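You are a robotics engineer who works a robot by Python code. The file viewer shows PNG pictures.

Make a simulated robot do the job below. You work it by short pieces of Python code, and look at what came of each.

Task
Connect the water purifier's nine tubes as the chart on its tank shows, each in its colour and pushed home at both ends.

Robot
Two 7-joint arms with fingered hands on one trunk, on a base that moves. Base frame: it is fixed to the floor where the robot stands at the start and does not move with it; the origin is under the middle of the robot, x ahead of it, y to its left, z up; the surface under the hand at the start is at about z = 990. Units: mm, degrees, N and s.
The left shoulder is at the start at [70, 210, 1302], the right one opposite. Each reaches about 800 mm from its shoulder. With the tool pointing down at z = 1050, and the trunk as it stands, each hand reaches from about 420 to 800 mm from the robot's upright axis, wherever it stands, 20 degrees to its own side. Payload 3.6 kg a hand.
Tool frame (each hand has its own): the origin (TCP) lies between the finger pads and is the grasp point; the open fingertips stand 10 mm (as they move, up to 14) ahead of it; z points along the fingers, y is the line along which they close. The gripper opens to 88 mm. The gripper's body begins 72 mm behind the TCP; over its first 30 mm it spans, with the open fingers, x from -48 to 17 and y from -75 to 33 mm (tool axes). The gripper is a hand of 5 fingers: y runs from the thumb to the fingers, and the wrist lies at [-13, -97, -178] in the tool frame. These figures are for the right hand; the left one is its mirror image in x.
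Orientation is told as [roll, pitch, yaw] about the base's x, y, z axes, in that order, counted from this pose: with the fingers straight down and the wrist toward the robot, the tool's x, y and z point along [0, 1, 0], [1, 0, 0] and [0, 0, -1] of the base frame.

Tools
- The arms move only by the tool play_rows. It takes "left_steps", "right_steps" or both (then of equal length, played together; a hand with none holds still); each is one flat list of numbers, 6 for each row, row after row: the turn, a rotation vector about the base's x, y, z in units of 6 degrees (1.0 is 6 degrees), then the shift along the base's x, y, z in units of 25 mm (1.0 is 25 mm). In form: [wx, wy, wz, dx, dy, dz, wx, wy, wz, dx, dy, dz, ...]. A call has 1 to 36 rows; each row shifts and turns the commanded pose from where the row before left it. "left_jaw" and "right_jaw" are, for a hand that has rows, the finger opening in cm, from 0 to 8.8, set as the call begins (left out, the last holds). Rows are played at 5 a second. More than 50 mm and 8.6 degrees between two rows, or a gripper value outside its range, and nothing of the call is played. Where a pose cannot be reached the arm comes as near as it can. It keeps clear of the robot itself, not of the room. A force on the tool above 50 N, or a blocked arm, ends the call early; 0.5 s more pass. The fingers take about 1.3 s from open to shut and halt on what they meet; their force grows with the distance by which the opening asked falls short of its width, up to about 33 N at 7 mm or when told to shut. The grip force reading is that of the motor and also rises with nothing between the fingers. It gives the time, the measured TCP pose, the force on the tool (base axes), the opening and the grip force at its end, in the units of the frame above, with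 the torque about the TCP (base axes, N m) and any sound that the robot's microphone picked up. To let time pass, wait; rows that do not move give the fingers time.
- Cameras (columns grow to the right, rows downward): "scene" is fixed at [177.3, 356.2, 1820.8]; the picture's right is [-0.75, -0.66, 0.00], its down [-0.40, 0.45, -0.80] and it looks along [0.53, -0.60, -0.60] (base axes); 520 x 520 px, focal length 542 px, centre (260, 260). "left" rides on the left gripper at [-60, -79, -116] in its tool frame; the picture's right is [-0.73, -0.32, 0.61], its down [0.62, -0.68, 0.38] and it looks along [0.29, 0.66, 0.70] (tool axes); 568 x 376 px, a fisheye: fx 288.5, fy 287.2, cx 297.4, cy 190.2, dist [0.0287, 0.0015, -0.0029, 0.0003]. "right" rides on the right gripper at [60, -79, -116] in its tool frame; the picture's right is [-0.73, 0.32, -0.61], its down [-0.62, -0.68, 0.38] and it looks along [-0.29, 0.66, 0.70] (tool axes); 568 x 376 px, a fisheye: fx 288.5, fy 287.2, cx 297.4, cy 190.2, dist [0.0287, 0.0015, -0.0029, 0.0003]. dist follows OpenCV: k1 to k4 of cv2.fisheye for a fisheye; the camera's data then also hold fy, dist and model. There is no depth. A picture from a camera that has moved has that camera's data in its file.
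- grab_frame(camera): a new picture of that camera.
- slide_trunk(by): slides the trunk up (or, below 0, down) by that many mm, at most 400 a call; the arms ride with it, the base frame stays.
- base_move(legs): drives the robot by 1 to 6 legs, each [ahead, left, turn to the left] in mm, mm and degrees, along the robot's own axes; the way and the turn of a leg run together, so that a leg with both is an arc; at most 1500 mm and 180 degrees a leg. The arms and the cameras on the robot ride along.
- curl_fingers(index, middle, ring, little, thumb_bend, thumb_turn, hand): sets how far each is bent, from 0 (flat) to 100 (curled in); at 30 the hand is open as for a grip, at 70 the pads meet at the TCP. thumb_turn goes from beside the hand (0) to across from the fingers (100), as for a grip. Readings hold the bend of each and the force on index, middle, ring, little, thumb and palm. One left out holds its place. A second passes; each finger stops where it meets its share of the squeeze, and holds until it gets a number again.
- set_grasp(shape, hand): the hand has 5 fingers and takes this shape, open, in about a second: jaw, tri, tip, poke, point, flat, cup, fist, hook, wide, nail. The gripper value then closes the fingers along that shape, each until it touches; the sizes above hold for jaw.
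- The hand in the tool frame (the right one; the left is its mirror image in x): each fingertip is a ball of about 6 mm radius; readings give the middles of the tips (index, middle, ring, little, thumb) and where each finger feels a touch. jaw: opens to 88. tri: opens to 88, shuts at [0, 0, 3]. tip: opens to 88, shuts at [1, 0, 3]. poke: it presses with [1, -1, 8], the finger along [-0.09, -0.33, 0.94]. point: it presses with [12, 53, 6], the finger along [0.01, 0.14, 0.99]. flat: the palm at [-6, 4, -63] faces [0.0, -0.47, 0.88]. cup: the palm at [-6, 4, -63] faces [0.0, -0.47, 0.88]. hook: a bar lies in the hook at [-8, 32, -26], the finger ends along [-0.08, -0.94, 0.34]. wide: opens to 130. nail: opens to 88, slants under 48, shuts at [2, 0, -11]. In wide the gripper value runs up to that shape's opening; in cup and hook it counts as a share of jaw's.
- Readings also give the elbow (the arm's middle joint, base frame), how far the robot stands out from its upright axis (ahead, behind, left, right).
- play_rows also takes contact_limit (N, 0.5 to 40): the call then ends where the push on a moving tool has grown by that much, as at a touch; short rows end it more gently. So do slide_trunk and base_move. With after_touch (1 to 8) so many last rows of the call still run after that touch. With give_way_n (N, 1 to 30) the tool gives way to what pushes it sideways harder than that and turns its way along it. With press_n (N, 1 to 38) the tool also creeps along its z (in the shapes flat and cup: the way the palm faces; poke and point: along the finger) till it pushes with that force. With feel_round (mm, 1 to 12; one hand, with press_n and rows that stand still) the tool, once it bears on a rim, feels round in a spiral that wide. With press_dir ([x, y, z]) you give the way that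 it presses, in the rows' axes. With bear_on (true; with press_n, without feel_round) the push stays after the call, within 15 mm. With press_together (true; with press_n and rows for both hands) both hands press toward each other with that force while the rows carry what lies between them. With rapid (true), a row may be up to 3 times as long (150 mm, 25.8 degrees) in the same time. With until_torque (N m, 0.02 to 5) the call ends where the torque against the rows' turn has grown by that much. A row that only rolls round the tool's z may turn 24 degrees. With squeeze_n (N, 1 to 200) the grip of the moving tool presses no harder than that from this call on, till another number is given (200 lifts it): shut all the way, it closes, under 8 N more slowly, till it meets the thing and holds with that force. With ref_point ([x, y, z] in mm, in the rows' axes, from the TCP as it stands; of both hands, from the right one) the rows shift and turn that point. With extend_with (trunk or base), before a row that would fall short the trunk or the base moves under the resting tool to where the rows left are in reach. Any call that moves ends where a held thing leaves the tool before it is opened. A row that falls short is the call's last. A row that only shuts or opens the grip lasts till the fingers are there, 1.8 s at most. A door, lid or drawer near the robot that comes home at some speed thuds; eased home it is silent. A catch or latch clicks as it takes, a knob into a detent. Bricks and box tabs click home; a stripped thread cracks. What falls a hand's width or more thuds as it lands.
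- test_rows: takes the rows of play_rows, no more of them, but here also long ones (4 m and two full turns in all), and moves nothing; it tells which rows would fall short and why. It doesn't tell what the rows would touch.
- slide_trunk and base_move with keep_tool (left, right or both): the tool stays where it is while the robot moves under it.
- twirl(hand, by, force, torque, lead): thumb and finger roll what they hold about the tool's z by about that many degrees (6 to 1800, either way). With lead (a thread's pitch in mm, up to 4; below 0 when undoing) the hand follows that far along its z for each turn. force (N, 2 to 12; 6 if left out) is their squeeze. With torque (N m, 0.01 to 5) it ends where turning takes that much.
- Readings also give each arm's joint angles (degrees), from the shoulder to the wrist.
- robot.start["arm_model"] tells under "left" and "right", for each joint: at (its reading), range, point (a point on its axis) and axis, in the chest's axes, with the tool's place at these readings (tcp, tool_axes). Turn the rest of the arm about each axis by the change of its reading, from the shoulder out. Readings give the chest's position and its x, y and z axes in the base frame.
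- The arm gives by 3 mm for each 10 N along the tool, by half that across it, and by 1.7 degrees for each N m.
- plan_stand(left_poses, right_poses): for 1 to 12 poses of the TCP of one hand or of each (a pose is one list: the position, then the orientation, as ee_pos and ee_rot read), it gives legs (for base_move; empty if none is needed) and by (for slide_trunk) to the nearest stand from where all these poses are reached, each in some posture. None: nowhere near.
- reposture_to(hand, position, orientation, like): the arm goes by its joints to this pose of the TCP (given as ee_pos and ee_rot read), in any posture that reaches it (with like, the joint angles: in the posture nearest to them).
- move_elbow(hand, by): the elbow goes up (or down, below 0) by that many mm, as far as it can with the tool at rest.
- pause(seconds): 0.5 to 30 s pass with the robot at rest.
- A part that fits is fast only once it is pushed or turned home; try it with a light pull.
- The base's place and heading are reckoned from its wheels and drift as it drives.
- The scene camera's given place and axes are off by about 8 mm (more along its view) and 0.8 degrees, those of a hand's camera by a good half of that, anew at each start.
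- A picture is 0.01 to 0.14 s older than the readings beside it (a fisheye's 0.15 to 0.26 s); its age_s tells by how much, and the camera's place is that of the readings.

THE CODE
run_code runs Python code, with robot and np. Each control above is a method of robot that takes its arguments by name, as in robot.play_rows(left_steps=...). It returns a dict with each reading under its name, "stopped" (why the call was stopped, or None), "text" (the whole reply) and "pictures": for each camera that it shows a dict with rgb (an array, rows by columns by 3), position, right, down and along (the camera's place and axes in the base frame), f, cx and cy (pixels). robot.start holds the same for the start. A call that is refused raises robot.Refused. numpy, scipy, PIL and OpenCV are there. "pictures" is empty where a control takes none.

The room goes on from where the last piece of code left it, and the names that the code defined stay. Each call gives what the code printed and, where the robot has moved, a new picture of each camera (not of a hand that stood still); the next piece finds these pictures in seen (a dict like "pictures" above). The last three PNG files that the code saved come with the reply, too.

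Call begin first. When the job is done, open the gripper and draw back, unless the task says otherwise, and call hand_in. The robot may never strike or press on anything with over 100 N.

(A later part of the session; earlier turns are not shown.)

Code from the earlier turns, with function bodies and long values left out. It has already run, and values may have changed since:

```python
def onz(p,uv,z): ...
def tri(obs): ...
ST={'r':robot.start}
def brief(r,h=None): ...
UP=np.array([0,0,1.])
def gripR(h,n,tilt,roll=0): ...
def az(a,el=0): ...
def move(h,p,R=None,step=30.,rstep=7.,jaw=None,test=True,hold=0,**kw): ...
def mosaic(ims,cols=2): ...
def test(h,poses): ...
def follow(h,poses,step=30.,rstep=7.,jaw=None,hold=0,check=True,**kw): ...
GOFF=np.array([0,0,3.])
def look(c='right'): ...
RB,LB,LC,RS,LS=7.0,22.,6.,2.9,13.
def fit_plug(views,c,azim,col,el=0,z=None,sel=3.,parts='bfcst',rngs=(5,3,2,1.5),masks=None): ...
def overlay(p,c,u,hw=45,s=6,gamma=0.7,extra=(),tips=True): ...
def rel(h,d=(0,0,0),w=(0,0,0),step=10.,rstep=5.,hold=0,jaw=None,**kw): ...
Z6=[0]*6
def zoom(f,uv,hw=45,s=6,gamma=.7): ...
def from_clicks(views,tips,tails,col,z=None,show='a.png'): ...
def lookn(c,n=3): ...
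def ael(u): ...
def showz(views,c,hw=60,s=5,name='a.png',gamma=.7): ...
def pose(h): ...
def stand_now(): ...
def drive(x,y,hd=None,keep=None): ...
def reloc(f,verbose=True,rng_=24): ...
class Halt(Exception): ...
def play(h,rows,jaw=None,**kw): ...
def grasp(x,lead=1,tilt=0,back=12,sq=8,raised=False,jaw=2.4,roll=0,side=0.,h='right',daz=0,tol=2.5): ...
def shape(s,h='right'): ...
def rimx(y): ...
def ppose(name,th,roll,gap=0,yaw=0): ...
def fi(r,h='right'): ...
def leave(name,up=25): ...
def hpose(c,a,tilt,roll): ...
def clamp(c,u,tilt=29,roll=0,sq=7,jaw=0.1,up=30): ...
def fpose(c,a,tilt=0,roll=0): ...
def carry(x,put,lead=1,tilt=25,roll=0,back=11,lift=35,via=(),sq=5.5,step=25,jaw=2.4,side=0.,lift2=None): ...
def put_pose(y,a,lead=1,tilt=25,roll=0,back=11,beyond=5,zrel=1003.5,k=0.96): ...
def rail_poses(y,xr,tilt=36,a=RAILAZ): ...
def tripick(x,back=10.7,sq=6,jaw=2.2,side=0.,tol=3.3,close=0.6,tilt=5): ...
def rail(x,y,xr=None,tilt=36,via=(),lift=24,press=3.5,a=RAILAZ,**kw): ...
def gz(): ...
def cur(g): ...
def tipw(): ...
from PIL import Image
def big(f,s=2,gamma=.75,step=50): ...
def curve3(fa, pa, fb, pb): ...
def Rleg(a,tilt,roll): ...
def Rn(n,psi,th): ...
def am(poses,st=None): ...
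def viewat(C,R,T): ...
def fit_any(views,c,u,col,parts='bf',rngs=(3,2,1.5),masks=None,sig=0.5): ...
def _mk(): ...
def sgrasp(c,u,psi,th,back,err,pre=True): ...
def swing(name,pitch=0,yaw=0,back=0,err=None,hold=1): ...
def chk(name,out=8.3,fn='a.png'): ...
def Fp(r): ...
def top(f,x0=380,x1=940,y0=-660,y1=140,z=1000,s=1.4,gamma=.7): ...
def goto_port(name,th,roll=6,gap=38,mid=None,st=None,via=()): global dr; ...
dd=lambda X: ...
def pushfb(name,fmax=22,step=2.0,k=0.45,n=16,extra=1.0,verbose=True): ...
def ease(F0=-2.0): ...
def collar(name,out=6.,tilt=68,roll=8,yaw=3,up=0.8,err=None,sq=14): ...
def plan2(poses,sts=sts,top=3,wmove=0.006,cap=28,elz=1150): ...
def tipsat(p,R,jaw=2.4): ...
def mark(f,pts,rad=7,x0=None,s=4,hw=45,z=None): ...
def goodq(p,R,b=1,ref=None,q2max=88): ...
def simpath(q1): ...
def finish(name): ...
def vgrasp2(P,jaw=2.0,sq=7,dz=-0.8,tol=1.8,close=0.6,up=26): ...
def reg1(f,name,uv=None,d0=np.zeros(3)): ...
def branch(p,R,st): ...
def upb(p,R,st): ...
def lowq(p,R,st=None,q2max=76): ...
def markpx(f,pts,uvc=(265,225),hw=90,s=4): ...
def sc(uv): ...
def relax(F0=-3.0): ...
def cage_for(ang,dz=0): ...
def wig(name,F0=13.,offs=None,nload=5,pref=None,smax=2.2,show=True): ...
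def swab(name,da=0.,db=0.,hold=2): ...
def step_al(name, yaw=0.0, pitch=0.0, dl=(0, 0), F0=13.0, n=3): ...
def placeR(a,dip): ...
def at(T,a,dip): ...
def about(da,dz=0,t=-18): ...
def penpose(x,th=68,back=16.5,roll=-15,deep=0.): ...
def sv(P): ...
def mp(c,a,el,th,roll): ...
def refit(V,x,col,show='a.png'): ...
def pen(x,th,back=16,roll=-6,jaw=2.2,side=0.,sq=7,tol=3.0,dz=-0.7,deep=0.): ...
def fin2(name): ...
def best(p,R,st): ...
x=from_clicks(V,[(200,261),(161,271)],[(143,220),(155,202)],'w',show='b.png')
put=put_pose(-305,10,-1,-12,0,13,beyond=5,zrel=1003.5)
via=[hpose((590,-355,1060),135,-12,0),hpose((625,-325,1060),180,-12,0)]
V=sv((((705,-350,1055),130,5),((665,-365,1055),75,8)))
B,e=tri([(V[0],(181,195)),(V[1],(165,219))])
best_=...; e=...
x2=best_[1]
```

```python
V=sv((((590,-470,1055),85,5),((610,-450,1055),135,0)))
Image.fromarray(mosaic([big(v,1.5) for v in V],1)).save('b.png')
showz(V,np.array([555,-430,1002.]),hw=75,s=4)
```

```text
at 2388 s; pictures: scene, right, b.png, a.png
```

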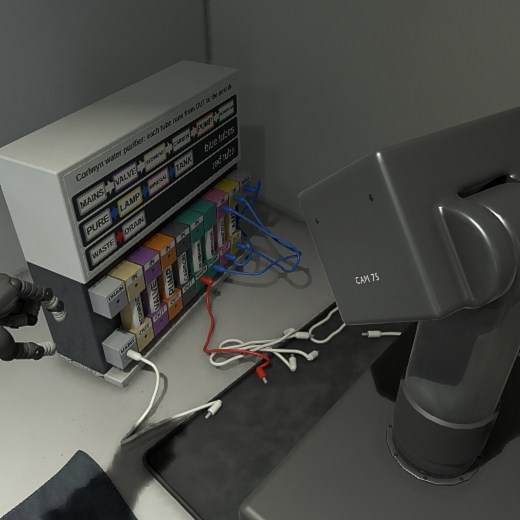

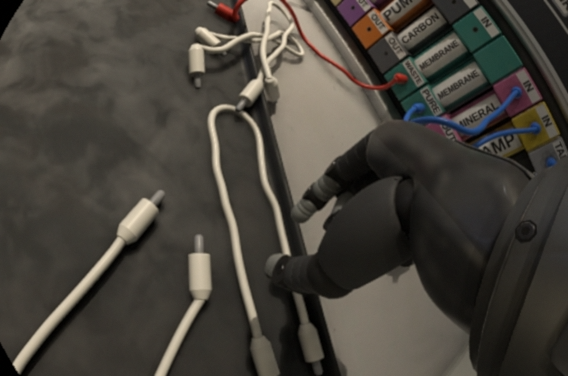

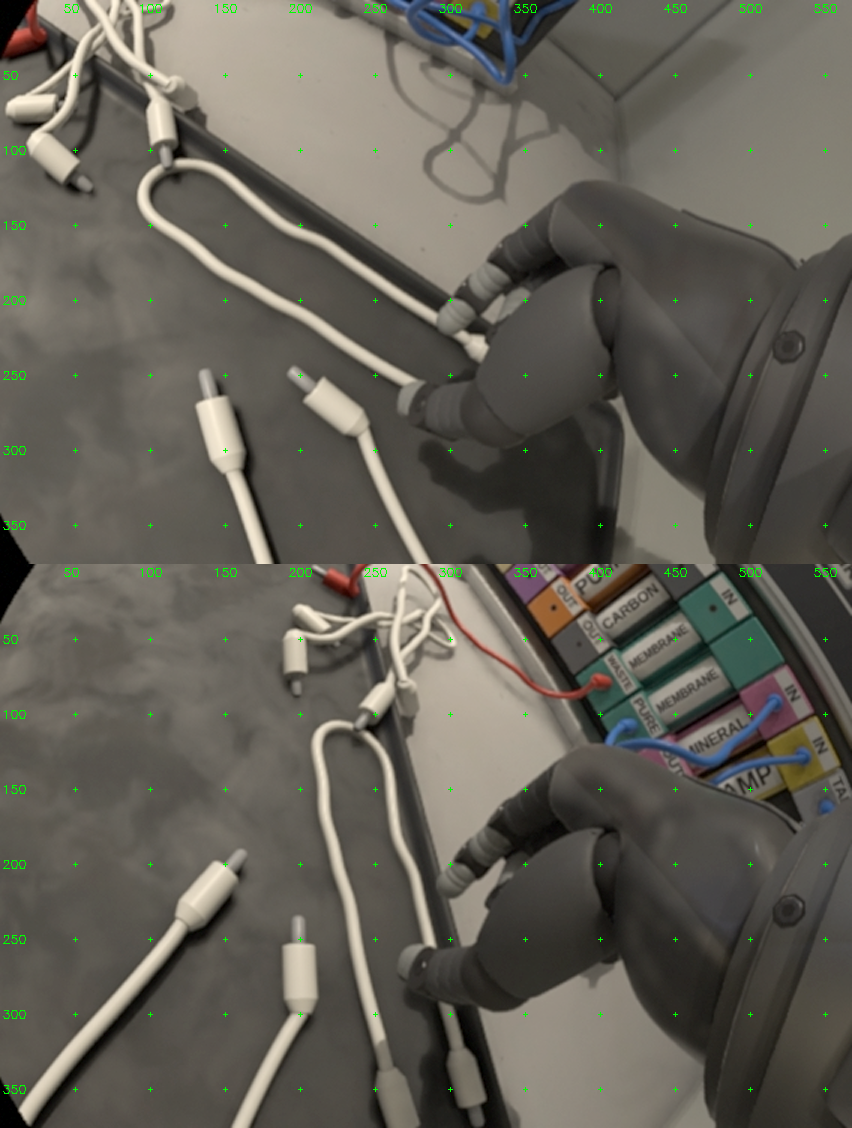

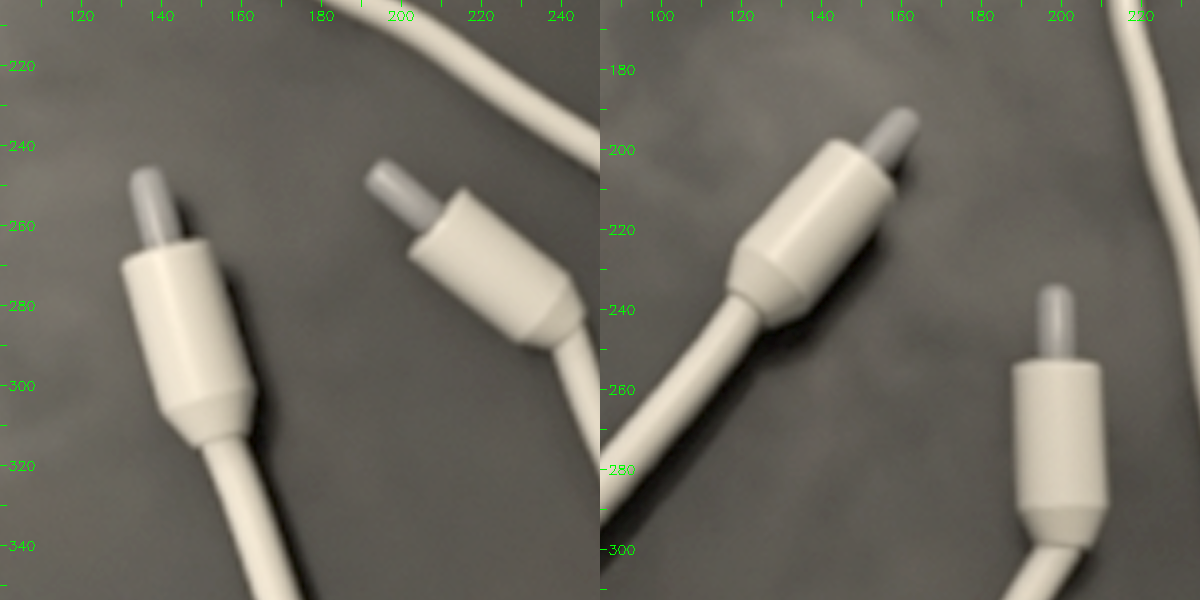

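```python
x=from_clicks(V,[(136,245),(162,190)],[(156,314),(121,239)],'w',show='b.png')
xq2=from_clicks(V,[(193,245),(199,234)],[(243,287),(200,299)],'w',show=None)
def stand_up(x,t1=35,el=-48,back=11,d=(0,0,0),da=0,via=(),lead=1,zs=995.,sq=5.5,lift=25,raised=False,daz=0):
    x=np.array(x,float); e0=x[4] if raised else 0
    if ST['r']['right_shape']!='tip': play('right',[Z6],squeeze_n=200); shape('tip'); play('right',[Z6]*3,jaw=2.4)
    u0=az(x[3],e0); R1=gripR('right',lead*u0,t1,0); p1=x[:3]-back*u0-R1@GOFF
    u=az(x[3]+da,el); R2=gripR('right',lead*u,t1,0); tail=x[:3]-28*u0+np.array(d,float); c=tail+(28-back)*u; c[2]=zs+RS-(back+LS-RS)*u[2]; p2=c-R2@GOFF
    path=[(p1+UP*8,R1)]+list(via)+[(p2+UP*lift,R2),(p2+UP*4,R2)]
    print('margins',best(p1,R1,stand_now()),best(p2,R2,stand_now()))
    if not test('right',[(p1+UP*25,R1),(p1,R1)]+path+[(p2,R2)]): raise RuntimeError('unreachable')
    r=grasp(x,lead=lead,tilt=t1,back=back,sq=sq,raised=raised); t0=r['time']
    r=follow('right',path,step=22,rstep=8,check=False,hold=1); f0=look()
    r=move('right',p2-UP*5,R2,step=2,contact_limit=1.8,test=False); fi(r); print('z-want',round(pose('right')[0][2]-p2[2],1),'held',round(r['time']-t0,1)); f1=look()
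    r=play('right',[Z6]*4,jaw=2.6,squeeze_n=200); f2=look()
    r=rel('right',(0,0,30),step=7,hold=2); f3=look()
    Image.fromarray(mosaic([zoom(f,(275,240),50,4,.7) for f in (f0,f1,f2,f3)],4)).save('c.png')
    return np.r_[c+back*u,x[3]+da,el]
x[2]=max(x[2],1002)
xs=stand_up(x,t1=33,el=-48,d=(10,15,0))
```

```text
len 41.5 plug [ 551.8 -408.6 1000.3   43.3    0.8] [47, 47] 0.22
len 41.5 plug [ 578.3 -443.5  999.1   76.3   -3.4] [47, 47] 0.11
margins 24 10
touch z 1006.1 want 1004.5 [[1.4, 6.4, 1.6], None, None, None, [0.4, -7.1, 1.8]]
pos [515.8, -432.6, 1006.1] rot [33.1, 0.5, -48.8] F [0.14, -0.2, 2.11] M [0.0, -0.02, 0.03] open 16.8 grip 6.1 ff [3.3, 0.0, 0.0, 0.0, 3.4, 0.0] tips [[0.9, 10.1, 1.5], [-7.2, -3.0, -49.2], [1.1, -11.8, 0.0]] stop None [('right_touch', [[1.0, 6.2, 3.2], None, None, None, [-0.1, -6.4, 3.1]])]
pos [512.0, -435.4, 1029.8] rot [11.0, -0.6, -49.3] F [0.0, -0.6, -0.3] M [0.02, 0.0, 0.03] open 3.7 grip 0.0 ff [0.0, 0.0, 0.1, 0.0, 0.1, 0.0] tips [[1.0, 8.0, 3.4], [-8.1, -3.4, -39.0], [0.0, -9.5, 3.5]] stop stopped in row 6 (right hand): the held thing left the tool; the commanded pose is now the measured one []
Traceback (most recent call last):
  File "code465", line 19, in <module>
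    xs=stand_up(x,t1=33,el=-48,d=(10,15,0))
  File "code465", line 12, in stand_up
    r=follow('right',path,step=22,rstep=8,check=False,hold=1); f0=look()
  File "code22", line 17, in follow
    p0,Rn=pose(h); return play(h,path_rows(p0,Rn,poses,step,rstep)+[[0]*6]*hold,jaw,**kw)
                          ~~~~^^^^^^^^^^^^^^^^^^^^^^^^^^^^^^^^^^^^^^^^^^^^^^^^^^^^^^^^^^^
  File "code91", line 13, in play
    if 'by as much as was asked' not in r['stopped'] and 'feel_round' not in kw: hand_info(r,h); raise Halt(r['stopped'])
                                                                                                 ^^^^^^^^^^^^^^^^^^^^^^^^
Halt: stopped in row 6 (right hand): the held thing left the tool; the commanded pose is now the measured one
at 2400 s; pictures: scene, right, left, b.png
```

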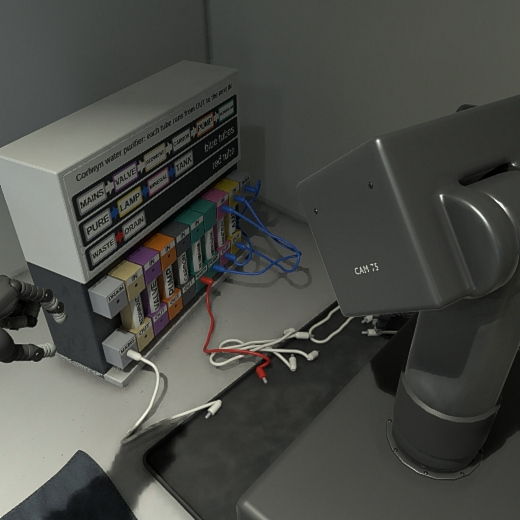

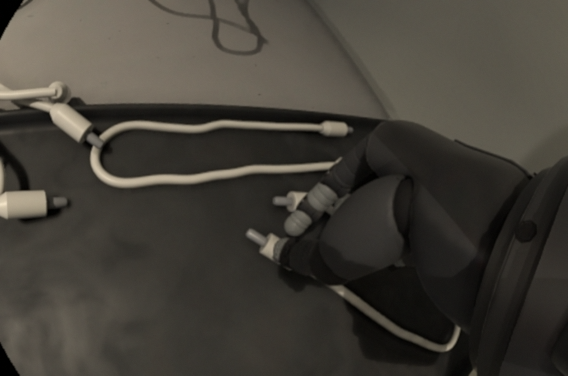

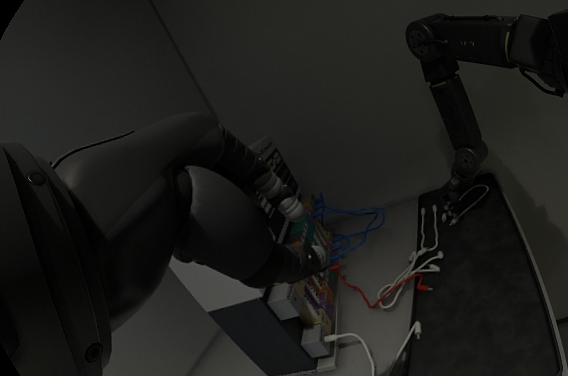

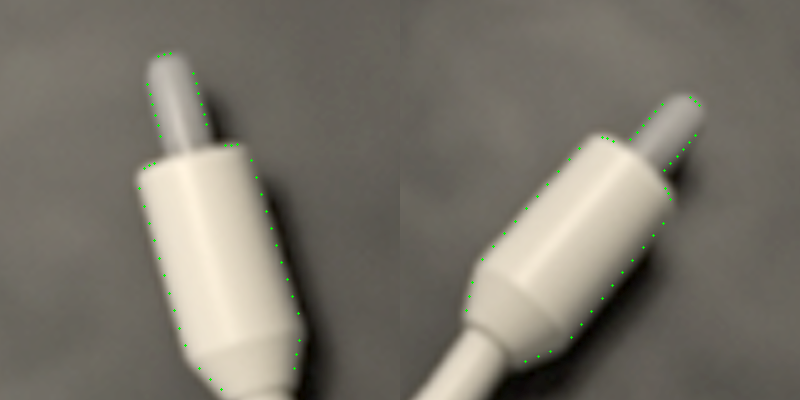

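```python
brief(ST['r'],'right')
r=rel('right',(0,0,25),step=10,jaw=2.4,squeeze_n=200)
V=sv((((595,-450,1055),85,5),((605,-430,1055),135,0)))
brief(ST['r'],'right')
showz(V,np.array([555,-420,1002.]),hw=75,s=4)
```

```text
right pos [512.0, -435.4, 1029.8] rot [11.0, -0.6, -49.3] F [0.0, -0.6, -0.3] open 3.7 grip 0.0 q [-48.1, 126.2, -29.7, 116.0, 162.5, 39.3, 7.6] elbow [378.7, -388.5, 1491.6]
stopped stopped in row 6 (right hand): the held thing left the tool; the commanded pose is now the measured one base [179.8, 84.0, -1.8] out [451.0, 267.0, 561.0, 565.0] chest [180.1, 80.7, 1397.3]
right pos [576.5, -447.4, 1058.6] rot [0.0, 0.2, 42.9] F [0.5, 0.0, -0.3] open 21.6 grip 0.2 q [29.5, 87.9, -56.8, 78.5, 135.5, -48.3, -80.2] elbow [265.4, -436.9, 1369.9]
stopped None base [179.6, 83.8, -1.8] out [464.0, 267.0, 560.0, 656.0] chest [183.4, 81.9, 1391.6]
at 2406 s; pictures: scene, right, left, a.png
```

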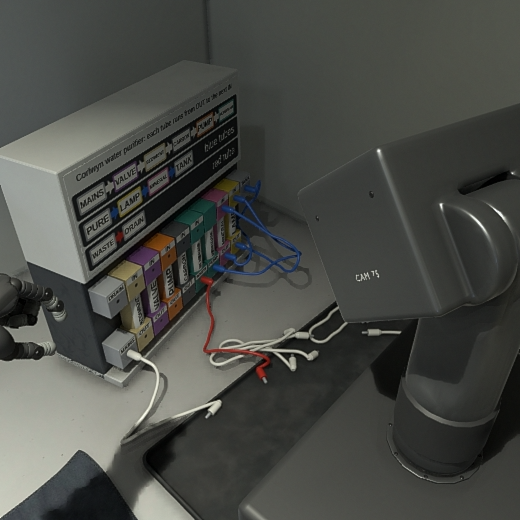

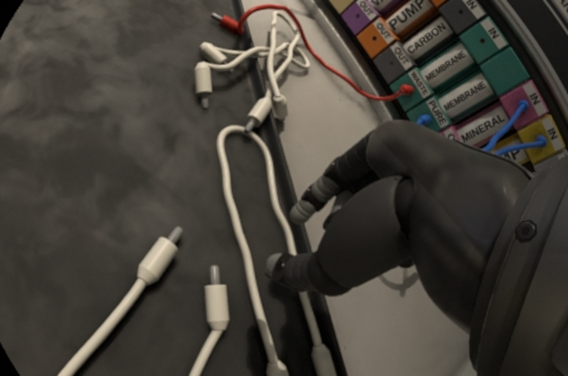

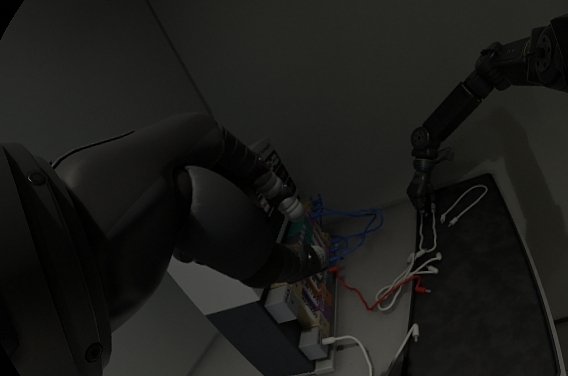

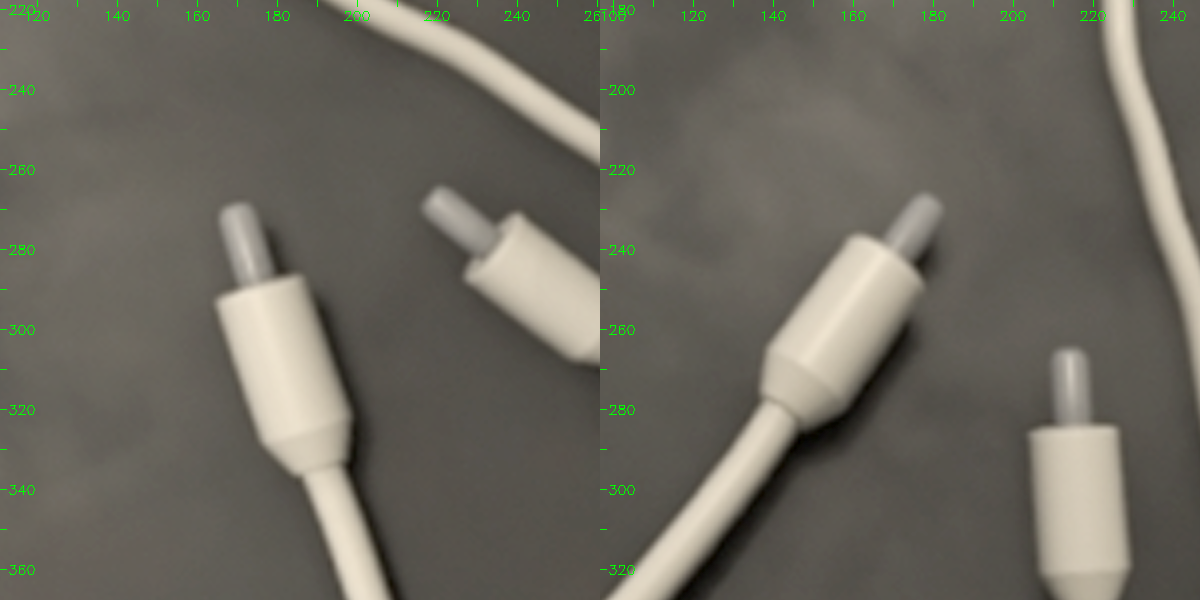

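```python
xq2=refit(V,xq2,'w',show='b.png'); x=xq2.copy(); x[2]=1002; x[4]=0
def raise_neck(x,ta,ha,el=-50,tilt=5,d=(0,0,0),s=6.,sq=4,zs=995.,da=0):
    # ta: azimuth of the tube as it leaves the tail; ha: hand heading
    u=az(x[3]); tail=x[:3]-28*u; c=tail+s*az(ta); c[2]=x[2]-0.5
    R=gripR('right',az(ha),tilt,0); p=c-R@GOFF
    if ST['r']['right_shape']!='tip': play('right',[Z6],squeeze_n=200); shape('tip'); play('right',[Z6]*3,jaw=2.0)
    print('margin',best(p,R,stand_now()))
    r=follow('right',[(p+UP*30,R),(p+UP*13,R)],hold=1,jaw=2.0)
    r=rel('right',(0,0,-19),step=1.5,contact_limit=2.5); print('touch z',round(pose('right')[0][2],1),'want',round(p[2],1)); f0=look()
    r=play('right',[Z6]*7,jaw=0,squeeze_n=sq,press_n=2.0,press_dir=[0,0,-1]); fi(r); f1=look()
    S=x[:3]+(LS-RS)*u+np.array(d,float); S[2]=zs+RS; un=az(x[3]+da,el); t2=S-(28+LS-RS)*un; dv=t2-tail
    r=rel('right',dv*[0.25,0.25,0.55]+UP*0.8,step=5); r=rel('right',dv*[0.75,0.75,0.45],step=5,hold=2); fi(r); f2=look()
    r=play('right',[Z6]*4,jaw=2.2,squeeze_n=200); f3=look()
    r=rel('right',(0,0,25),step=7,hold=5); f4=look()
    Image.fromarray(mosaic([zoom(f,(270,235),50,4,.7) for f in (f0,f1,f2,f3,f4)],3)).save('c.png')
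    return np.r_[t2+28*un,x[3]+da,el]
xs=raise_neck(x,232,66)
```

```text
refit [ 578.6 -444.4  998.9   76.1   -4. ] [47, 47] 0.13
margin 51
touch z 1004.9 want 1004.5
t 2413.5 open 0.0 ff [0.0, 0.0, 0.3] tips [[1.1, 7.0, 3.5], [-8.1, -3.5, -44.9], [0.2, -8.7, 4.0]] F [0.36, -0.14, 2.47] touch [] 
t 2415.9 open 0.0 ff [0.3, 0.0, 0.1] tips [[2.2, 4.5, 4.0], [-7.7, -3.3, -44.5], [1.8, -10.0, 3.5]] F [-0.21, 0.26, 0.03] touch []
at 2419 s; pictures: scene, right, b.png, c.png
```

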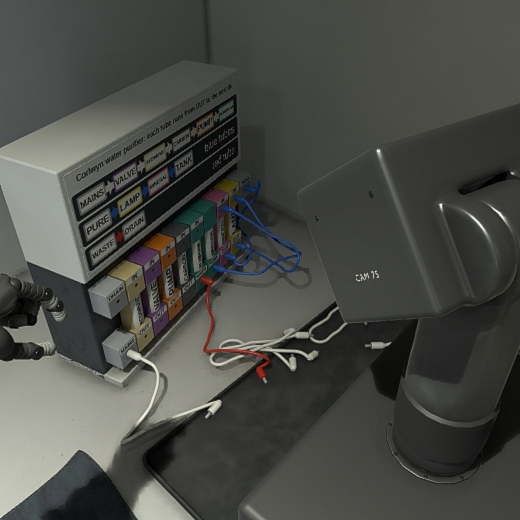

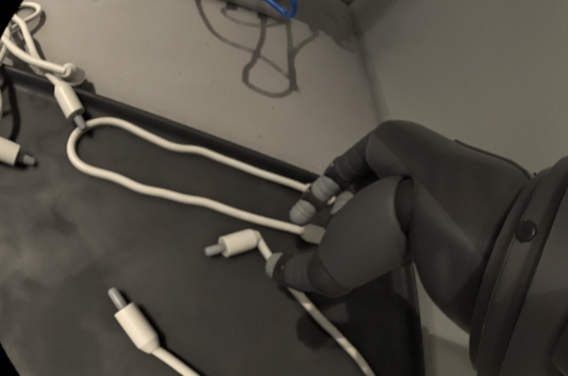

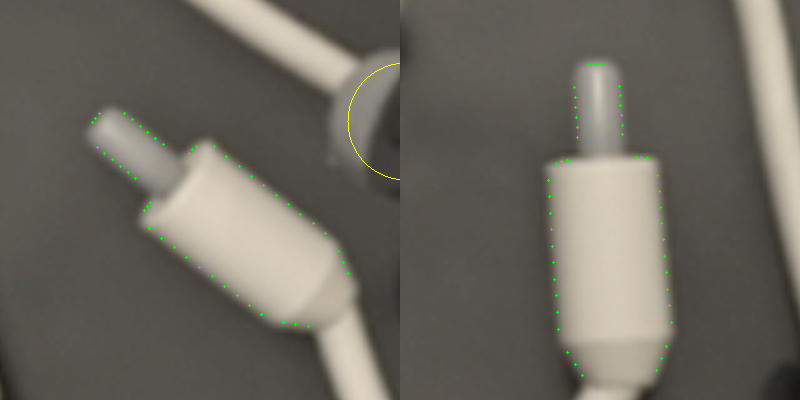

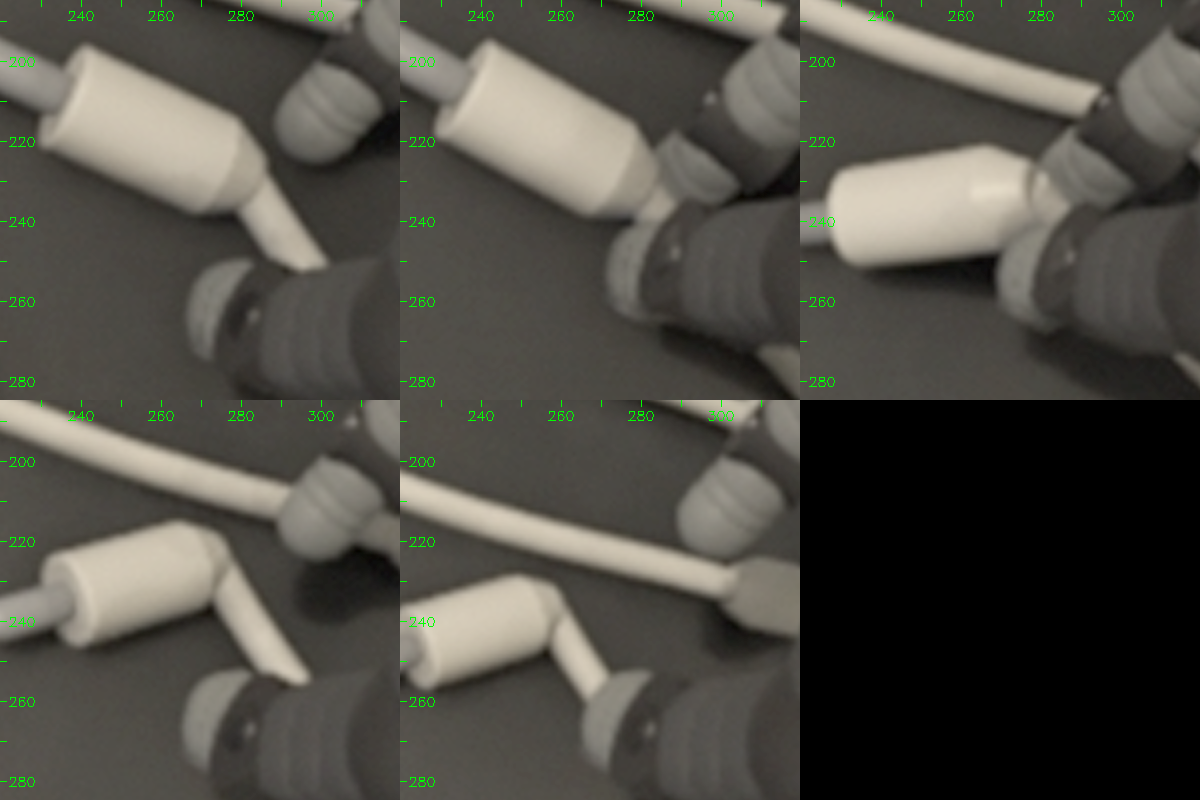

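```python
V=sv((((605,-485,1055),90,5),((620,-460,1055),135,0)))
showz(V,np.array([565,-445,1002.]),hw=75,s=4)
for a in (15,25):
    for y in (-365,-400): print(a,y,best(*hpose((686,y,1004),a,8,0),stand_now()),best(*hpose((686,y,1004),a,32,0),stand_now()))
```

```text
15 -365 15 23
15 -400 18 28
25 -365 21 34
25 -400 24 39
at 2423 s; pictures: scene, right, a.png
```

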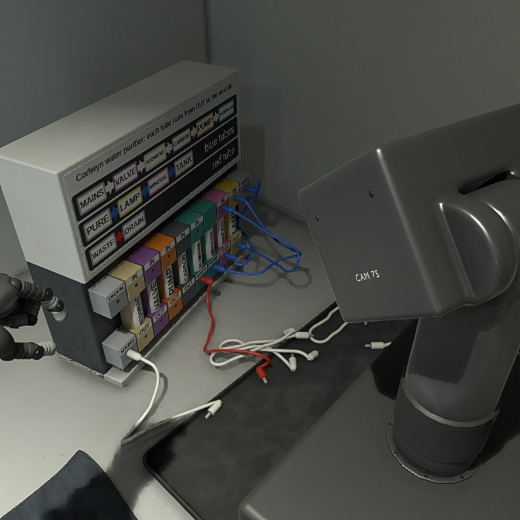

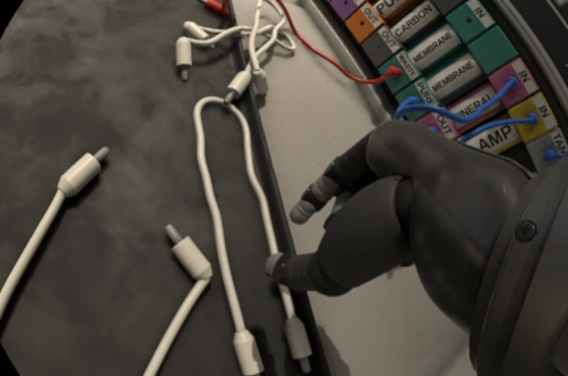

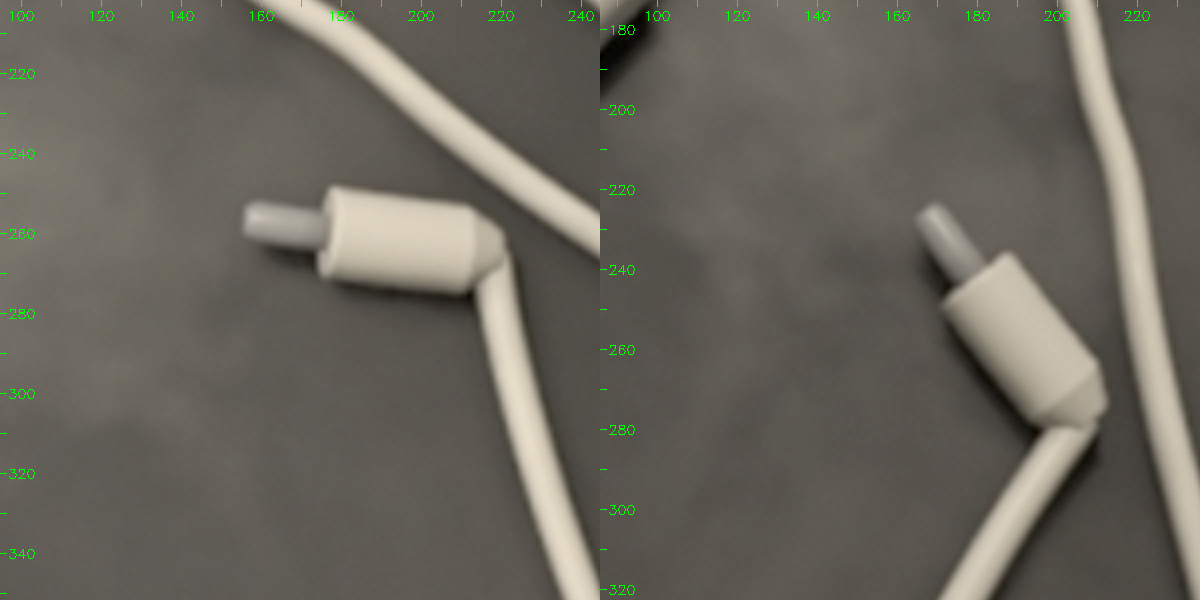

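```python
x=from_clicks(V,[(156,257),(167,224)],[(220,266),(207,278)],'w',show='b.png')
x[2]=1002; x[4]=0
put=put_pose(-412,15,1,6,0,10,beyond=6,zrel=1003.5); print(put[0])
via=[hpose((625,-435,1035),60,6,0)]
r=carry(x,put,lead=1,tilt=6,back=10,lift=25,lift2=22,via=via,sq=5.5,jaw=2.1)
V=sv((((665,-445,1050),60,15),((705,-455,1055),125,5)))
showz(V,np.array([684,-408,1002.]),hw=50,s=6)
```

```text
len 41.0 plug [ 578.  -442.2  998.2  115.6   -3.9] [46, 45] 0.13
[ 681.91 -407.61 1006.48]
touch z 1004.3 want 1005.0 [[2.3, 18.1, 10.1], None, None, None, None]
pos [554.9, -466.9, 1004.6] rot [5.9, 0.0, 23.6] F [0.3, 0.1, 2.01] M [-0.01, 0.02, -0.01] open 7.3 grip 5.5 ff [6.7, 0.1, 0.0, 0.1, 6.1, 0.1] tips [[0.9, 8.7, 3.2], [-7.3, -1.7, -48.0], [-0.5, -12.7, 2.9]] stop None [('right_touch', [[1.0, 6.0, 4.5], None, None, None, [0.1, -9.2, 3.0]])]
t 2434.3 open 7.4 ff [4.4, 0.1, 4.8] tips [[1.0, 7.8, 3.7], [-7.3, -1.7, -48.0], [1.2, -11.1, 3.1]] F [0.3, -0.3, 0.2] touch [[1.0, 8.5, 4.9], [0.7, -5.9, 1.7]] 
held for 4.8
at 2442 s; pictures: scene, right, b.png, a.png
```

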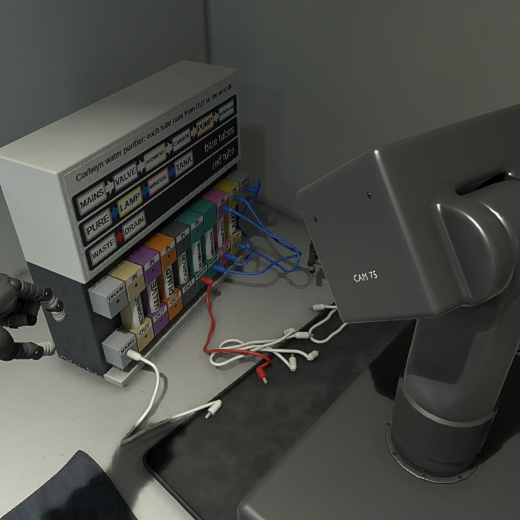

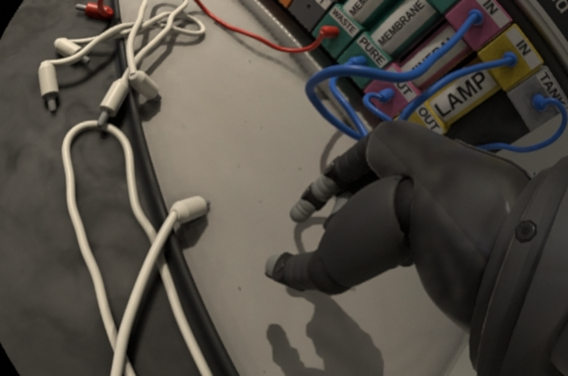

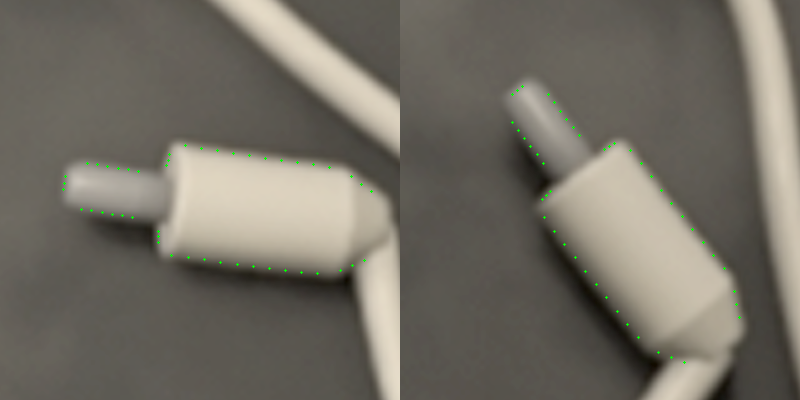

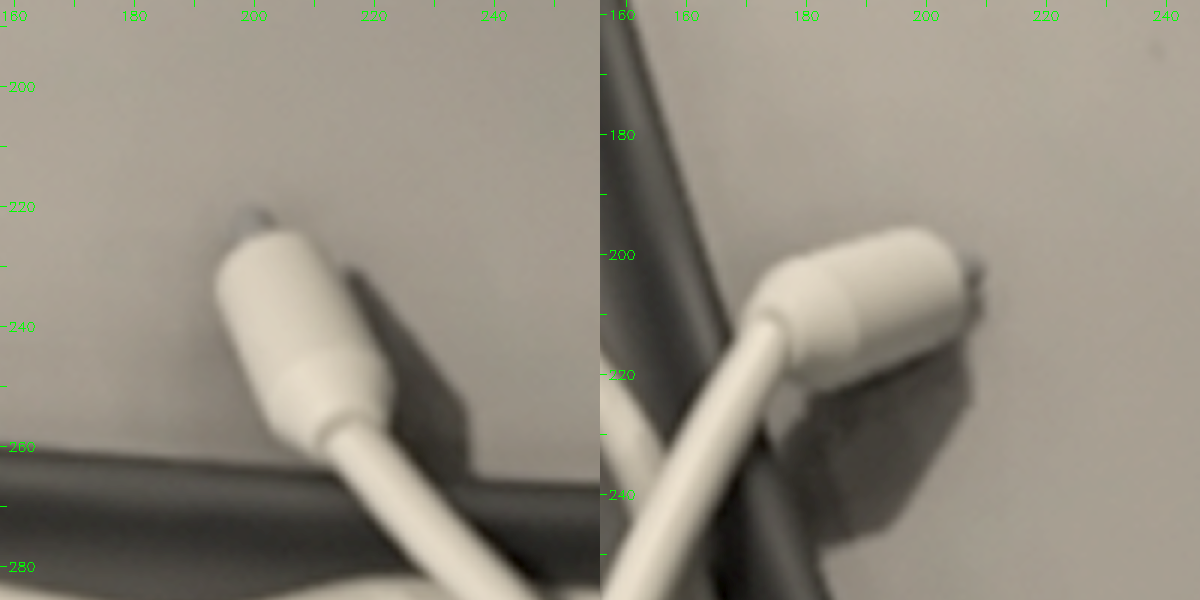

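```python
T_,e=tri([(V[0],(199.3,222)),(V[1],(207.5,202.5))]); B_,e2=tri([(V[0],(214,258)),(V[1],(174,213))]); print(T_.round(1),B_.round(1),np.linalg.norm(T_-B_),ael(T_-B_),e,e2)
x=from_clicks(V,[(199.3,221),(209,202)],[(214,258),(174,213)],'w',show='b.png')
print('stem ball',(x[:3]+10.1*az(x[3],x[4])).round(1),'tail',(x[:3]-28*az(x[3],x[4])).round(1),'rim',rimx(x[1]))
print(onz(V[0],(244,284),1009).round(1),onz(V[1],(148,258),1009).round(1))
for th,back,roll in ((56,14.5,-6),(58,15,-8)):
    p,R=penpose(x,th,back,roll); print(np.round(tipsat(p,R,2.2),1).tolist(),best(p,R,stand_now()))
```

```text
code58:8: RuntimeWarning: invalid value encountered in arcsin
  def ael(u): return np.degrees(np.arctan2(u[1],u[0])),np.degrees(np.arcsin(u[2]))
[ 698.6 -402.9  991.8] [ 665.1 -409.6 1011.4] 39.35121071989349 (np.float64(11.320659015628754), np.float64(nan)) [array([-0. ,  0.7]), array([ 0.6, -0.3])] [array([0. , 0.5]), array([ 0.4, -0.2])]
len 40.3 plug [ 687.6 -405.1  998.    13.2  -31.8] [43, 44] 0.26
stem ball [ 696.  -403.1  992.6] tail [ 664.5 -410.5 1012.7] rim 659.7962222849975
[ 649.5 -427.8 1009. ] [ 640.  -430.1 1009. ]
[[686.6, -422.6, 1010.0], [674.5, -426.7, 1004.3], [670.7, -391.2, 1004.0]] 24
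[[686.3, -422.4, 1011.0], [674.5, -426.8, 1004.9], [670.0, -391.4, 1003.8]] 23
at 2442 s; pictures: b.png
```

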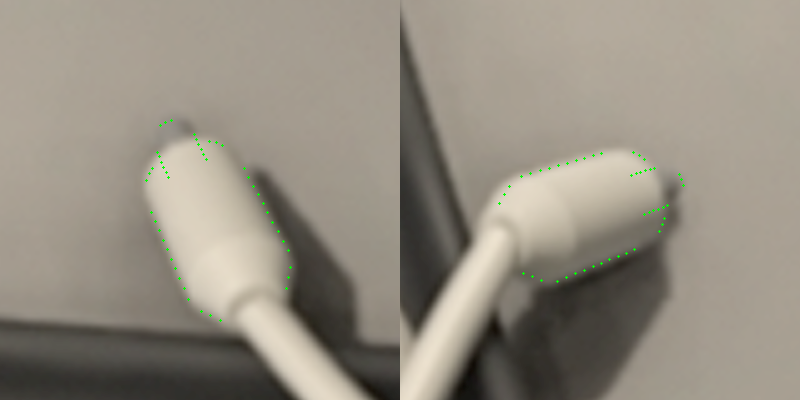

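```python
x[2]+=0.3; th=57
def take(x,th,back=15,roll=-6,jaw=2.2,side=0.,dz=-0.7,up=14):
    try:
        r=pen(x,th,back,roll,jaw,side=side,dz=dz); f0=ST['f0']; f1=look()
        r=rel('right',(0,0,up),step=4,hold=2); fi(r); f2=look()
        Image.fromarray(mosaic([zoom(f,(280,232),45,5,.65) for f in (f0,f1,f2)],3)).save('a.png')
        ff=r['right_finger forces']; return min(ff[0],ff[1])>1.3
    except Halt as e: print('HALT',e); return False
ok=take(x,th); print(ok); brief(ST['r'],'right')
```

```text
[[686.1, -422.7, 1010.7], [674.1, -426.8, 1004.8], [670.3, -391.3, 1004.6]]
z-want 2.2
t 2450.3 open 22.0 ff [0.1, 0.0, 1.6] tips [[8.4, 17.3, 3.7], [-7.8, 17.0, 4.1], [0.6, -17.4, 2.5]] F [2.4, -0.4, 0.8] touch [[-5.1, -20.8, -0.6]] stopped in row 7 (right h
t 2452.5 open 9.4 ff [2.6, 2.0, 3.7] tips [[6.5, 9.4, 3.3], [-7.1, 12.4, 3.7], [-0.8, -10.6, 2.0]] F [0.32, 0.02, 0.63] touch [[4.9, 6.3, 5.2], [-5.8, 8.1, 2.0], [-0.7, -4.5, 3.0]] 
t 2453.9 open 9.4 ff [1.9, 2.2, 3.8] tips [[6.5, 9.4, 3.3], [-7.1, 12.4, 3.7], [-0.8, -10.6, 2.0]] F [-0.09, -0.11, -0.13] touch [[4.2, 5.6, 4.6], [-6.2, 8.1, 2.1], [-0.9, -4.5, 3.4]] 
True
right pos [647.7, -427.2, 1026.3] rot [25.0, -5.1, -75.5] F [0.5, 0.1, -0.4] open 9.4 grip 4.9 q [1.7, 67.6, -24.6, 102.2, 11.6, -63.4, 121.9] elbow [267.3, -408.8, 1266.1]
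stopped None base [179.6, 83.8, -1.8] out [503.0, 267.0, 561.0, 562.0] chest [184.0, 82.6, 1391.8]
at 2454 s; pictures: scene, right, a.png
```

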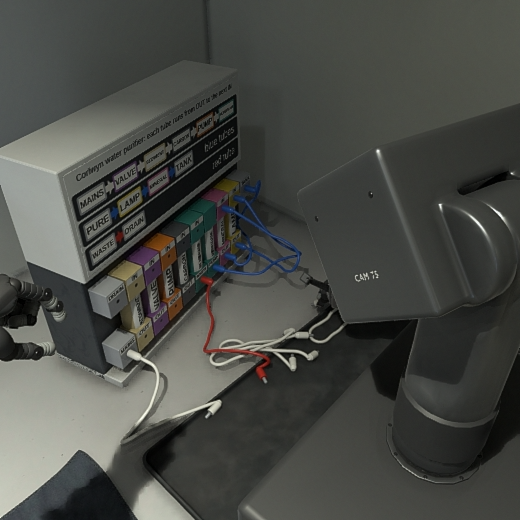

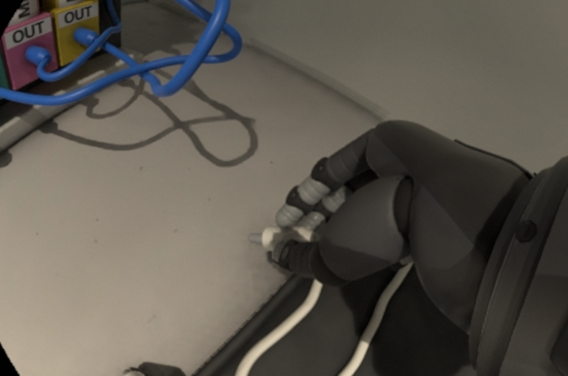

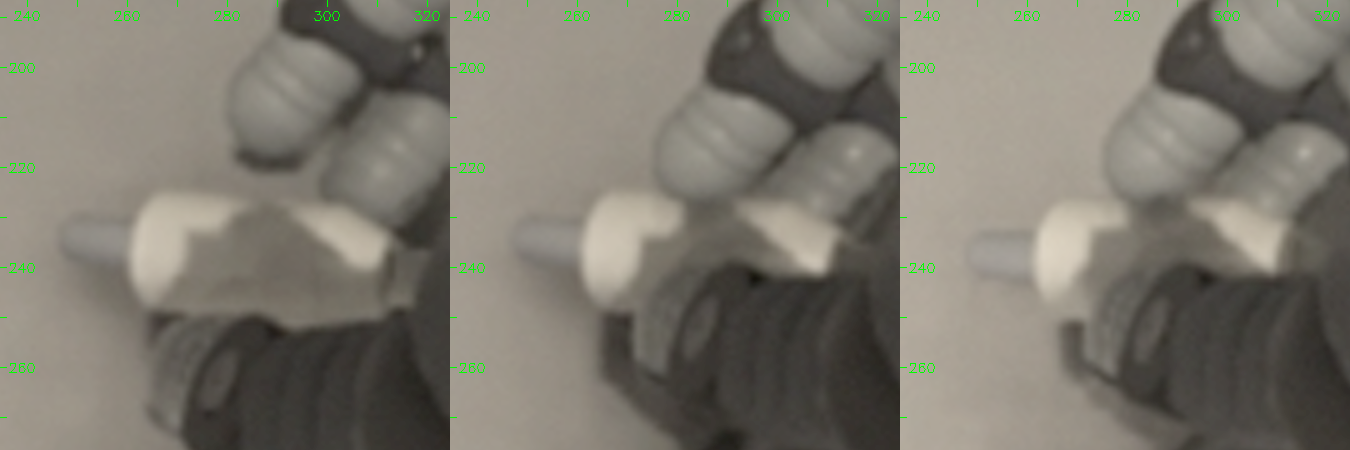

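```python
r=rel('right',(3,0.5,-12),step=4); r=rel('right',(0,0,-2.5),step=1,hold=1); fi(r); f0=look()
r=play('right',[Z6]*4,jaw=2.0,squeeze_n=200); f1=look()
r=rel('right',(0,0,-2.5),step=1,contact_limit=2.0); fi(r); f2=look(); print(gz())
r=play('right',[Z6]*7,jaw=0.6,squeeze_n=7); fi(r); f3=look()
r=rel('right',(0,0,14),step=4,hold=3); fi(r); f4=look()
Image.fromarray(mosaic([zoom(f,(280,232),45,5,.65) for f in (f0,f1,f2,f3,f4)],3)).save('a.png')
```

```text
t 2456.2 open 8.4 ff [2.2, 2.8, 4.3] tips [[7.1, 7.3, 2.5], [-7.1, 12.4, 3.7], [-0.9, -9.5, 1.9]] F [-0.7, -0.3, 0.6] touch [[3.5, 4.5, 5.0], [-5.6, 7.9, 1.8], [-1.1, -6.1, 3.2]] 
t 2459.3 open 19.8 ff [0.0, 0.0, 0.5] tips [[7.5, 15.3, 3.3], [-8.3, 16.1, 2.4], [-0.7, -17.5, 2.7]] F [0.7, -0.1, 0.4] touch [[-6.5, -22.3, -3.2]] 
[ 678.9 -407.5 1005.8]
t 2461.2 open 10.2 ff [2.9, 3.1, 5.9] tips [[7.8, 9.0, 3.1], [-7.2, 10.5, 3.0], [0.4, -9.3, 2.0]] F [0.05, -0.02, 0.12] touch [[4.4, 6.9, 4.4], [-5.9, 6.4, 2.1], [0.3, -6.1, 2.0]] 
t 2462.7 open 10.1 ff [2.7, 3.5, 6.0] tips [[7.1, 9.4, 2.5], [-7.2, 10.5, 3.0], [0.4, -9.3, 2.0]] F [-0.09, -0.39, -0.4] touch [[4.9, 7.0, 5.3], [-6.0, 6.9, 2.3], [-0.4, -6.5, 1.5]]
at 2463 s; pictures: scene, right, a.png
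```

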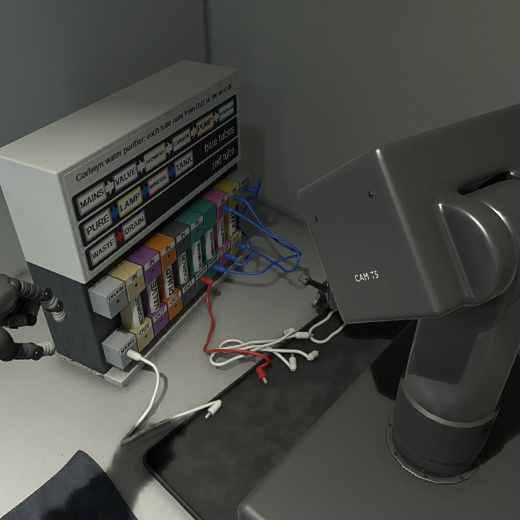

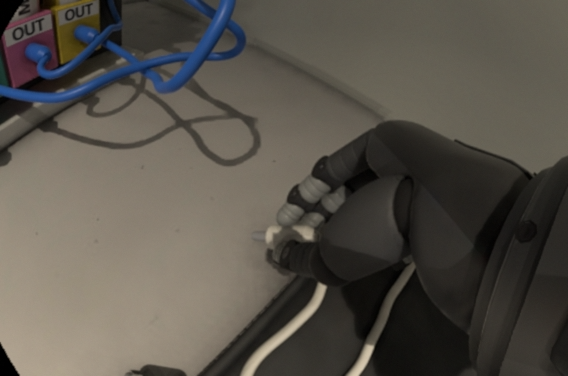

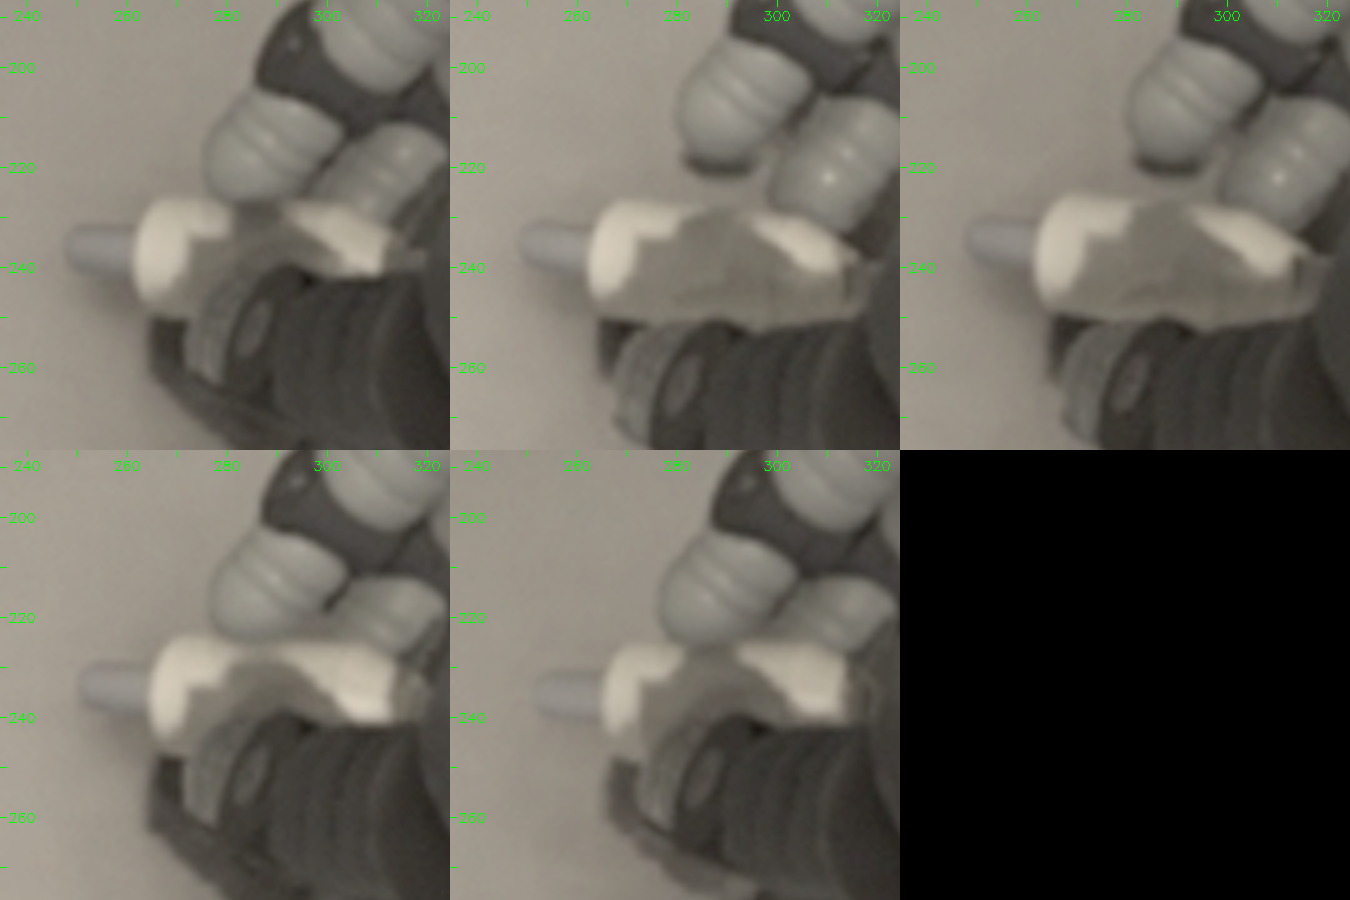

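```python
p,R=pose('right')
mid=[(p+UP*25,R),mp((730,-345,1085),20,-18,th,0),mp((775,-250,1085),16,-6,th,4)]
Pt=ppose('L4',th,6,36)
if test('right',mid+[Pt]):
    g=goto_port('L4',th,gap=36,mid=mid)
```

```text
t 2466.2 open 10.5 ff [2.6, 3.4, 5.6] tips [[7.1, 9.4, 2.5], [-7.2, 10.5, 3.0], [0.4, -9.3, 2.0]] F [0.3, 0.8, -0.4] touch [[4.2, 5.8, 3.6], [-5.8, 7.1, 2.2], [-0.4, -6.2, 1.8]] 
t 2468.9 open 7.6 ff [1.9, 3.7, 5.3] tips [[7.7, 7.5, 2.3], [-7.6, 10.5, 3.2], [0.4, -9.3, 2.0]] F [0.03, 0.03, -0.01] touch [[5.2, 6.0, 4.9], [-6.3, 7.3, 2.0], [-1.3, -6.4, 3.0]] 
right pos [812.2, -248.7, 1059.5] rot [57.1, 6.3, -79.4] F [-0.2, -1.0, -0.2] open 7.6 grip 7.7 q [22.1, 32.4, -29.0, 89.6, -13.2, -59.9, 137.8] elbow [362.6, -287.3, 1154.8]
stopped None base [179.6, 83.8, -1.8] out [661.0, 267.0, 562.0, 438.0] chest [183.7, 83.4, 1391.9]
reg right [-2.55  0.45 -0.97 -0.18  0.1  -0.02] {'L3': 0.04, 'L4': 0.04, 'U4': 0.01}
hole px [217.9 227.8]
at 2469 s; pictures: scene, right, a.png
```

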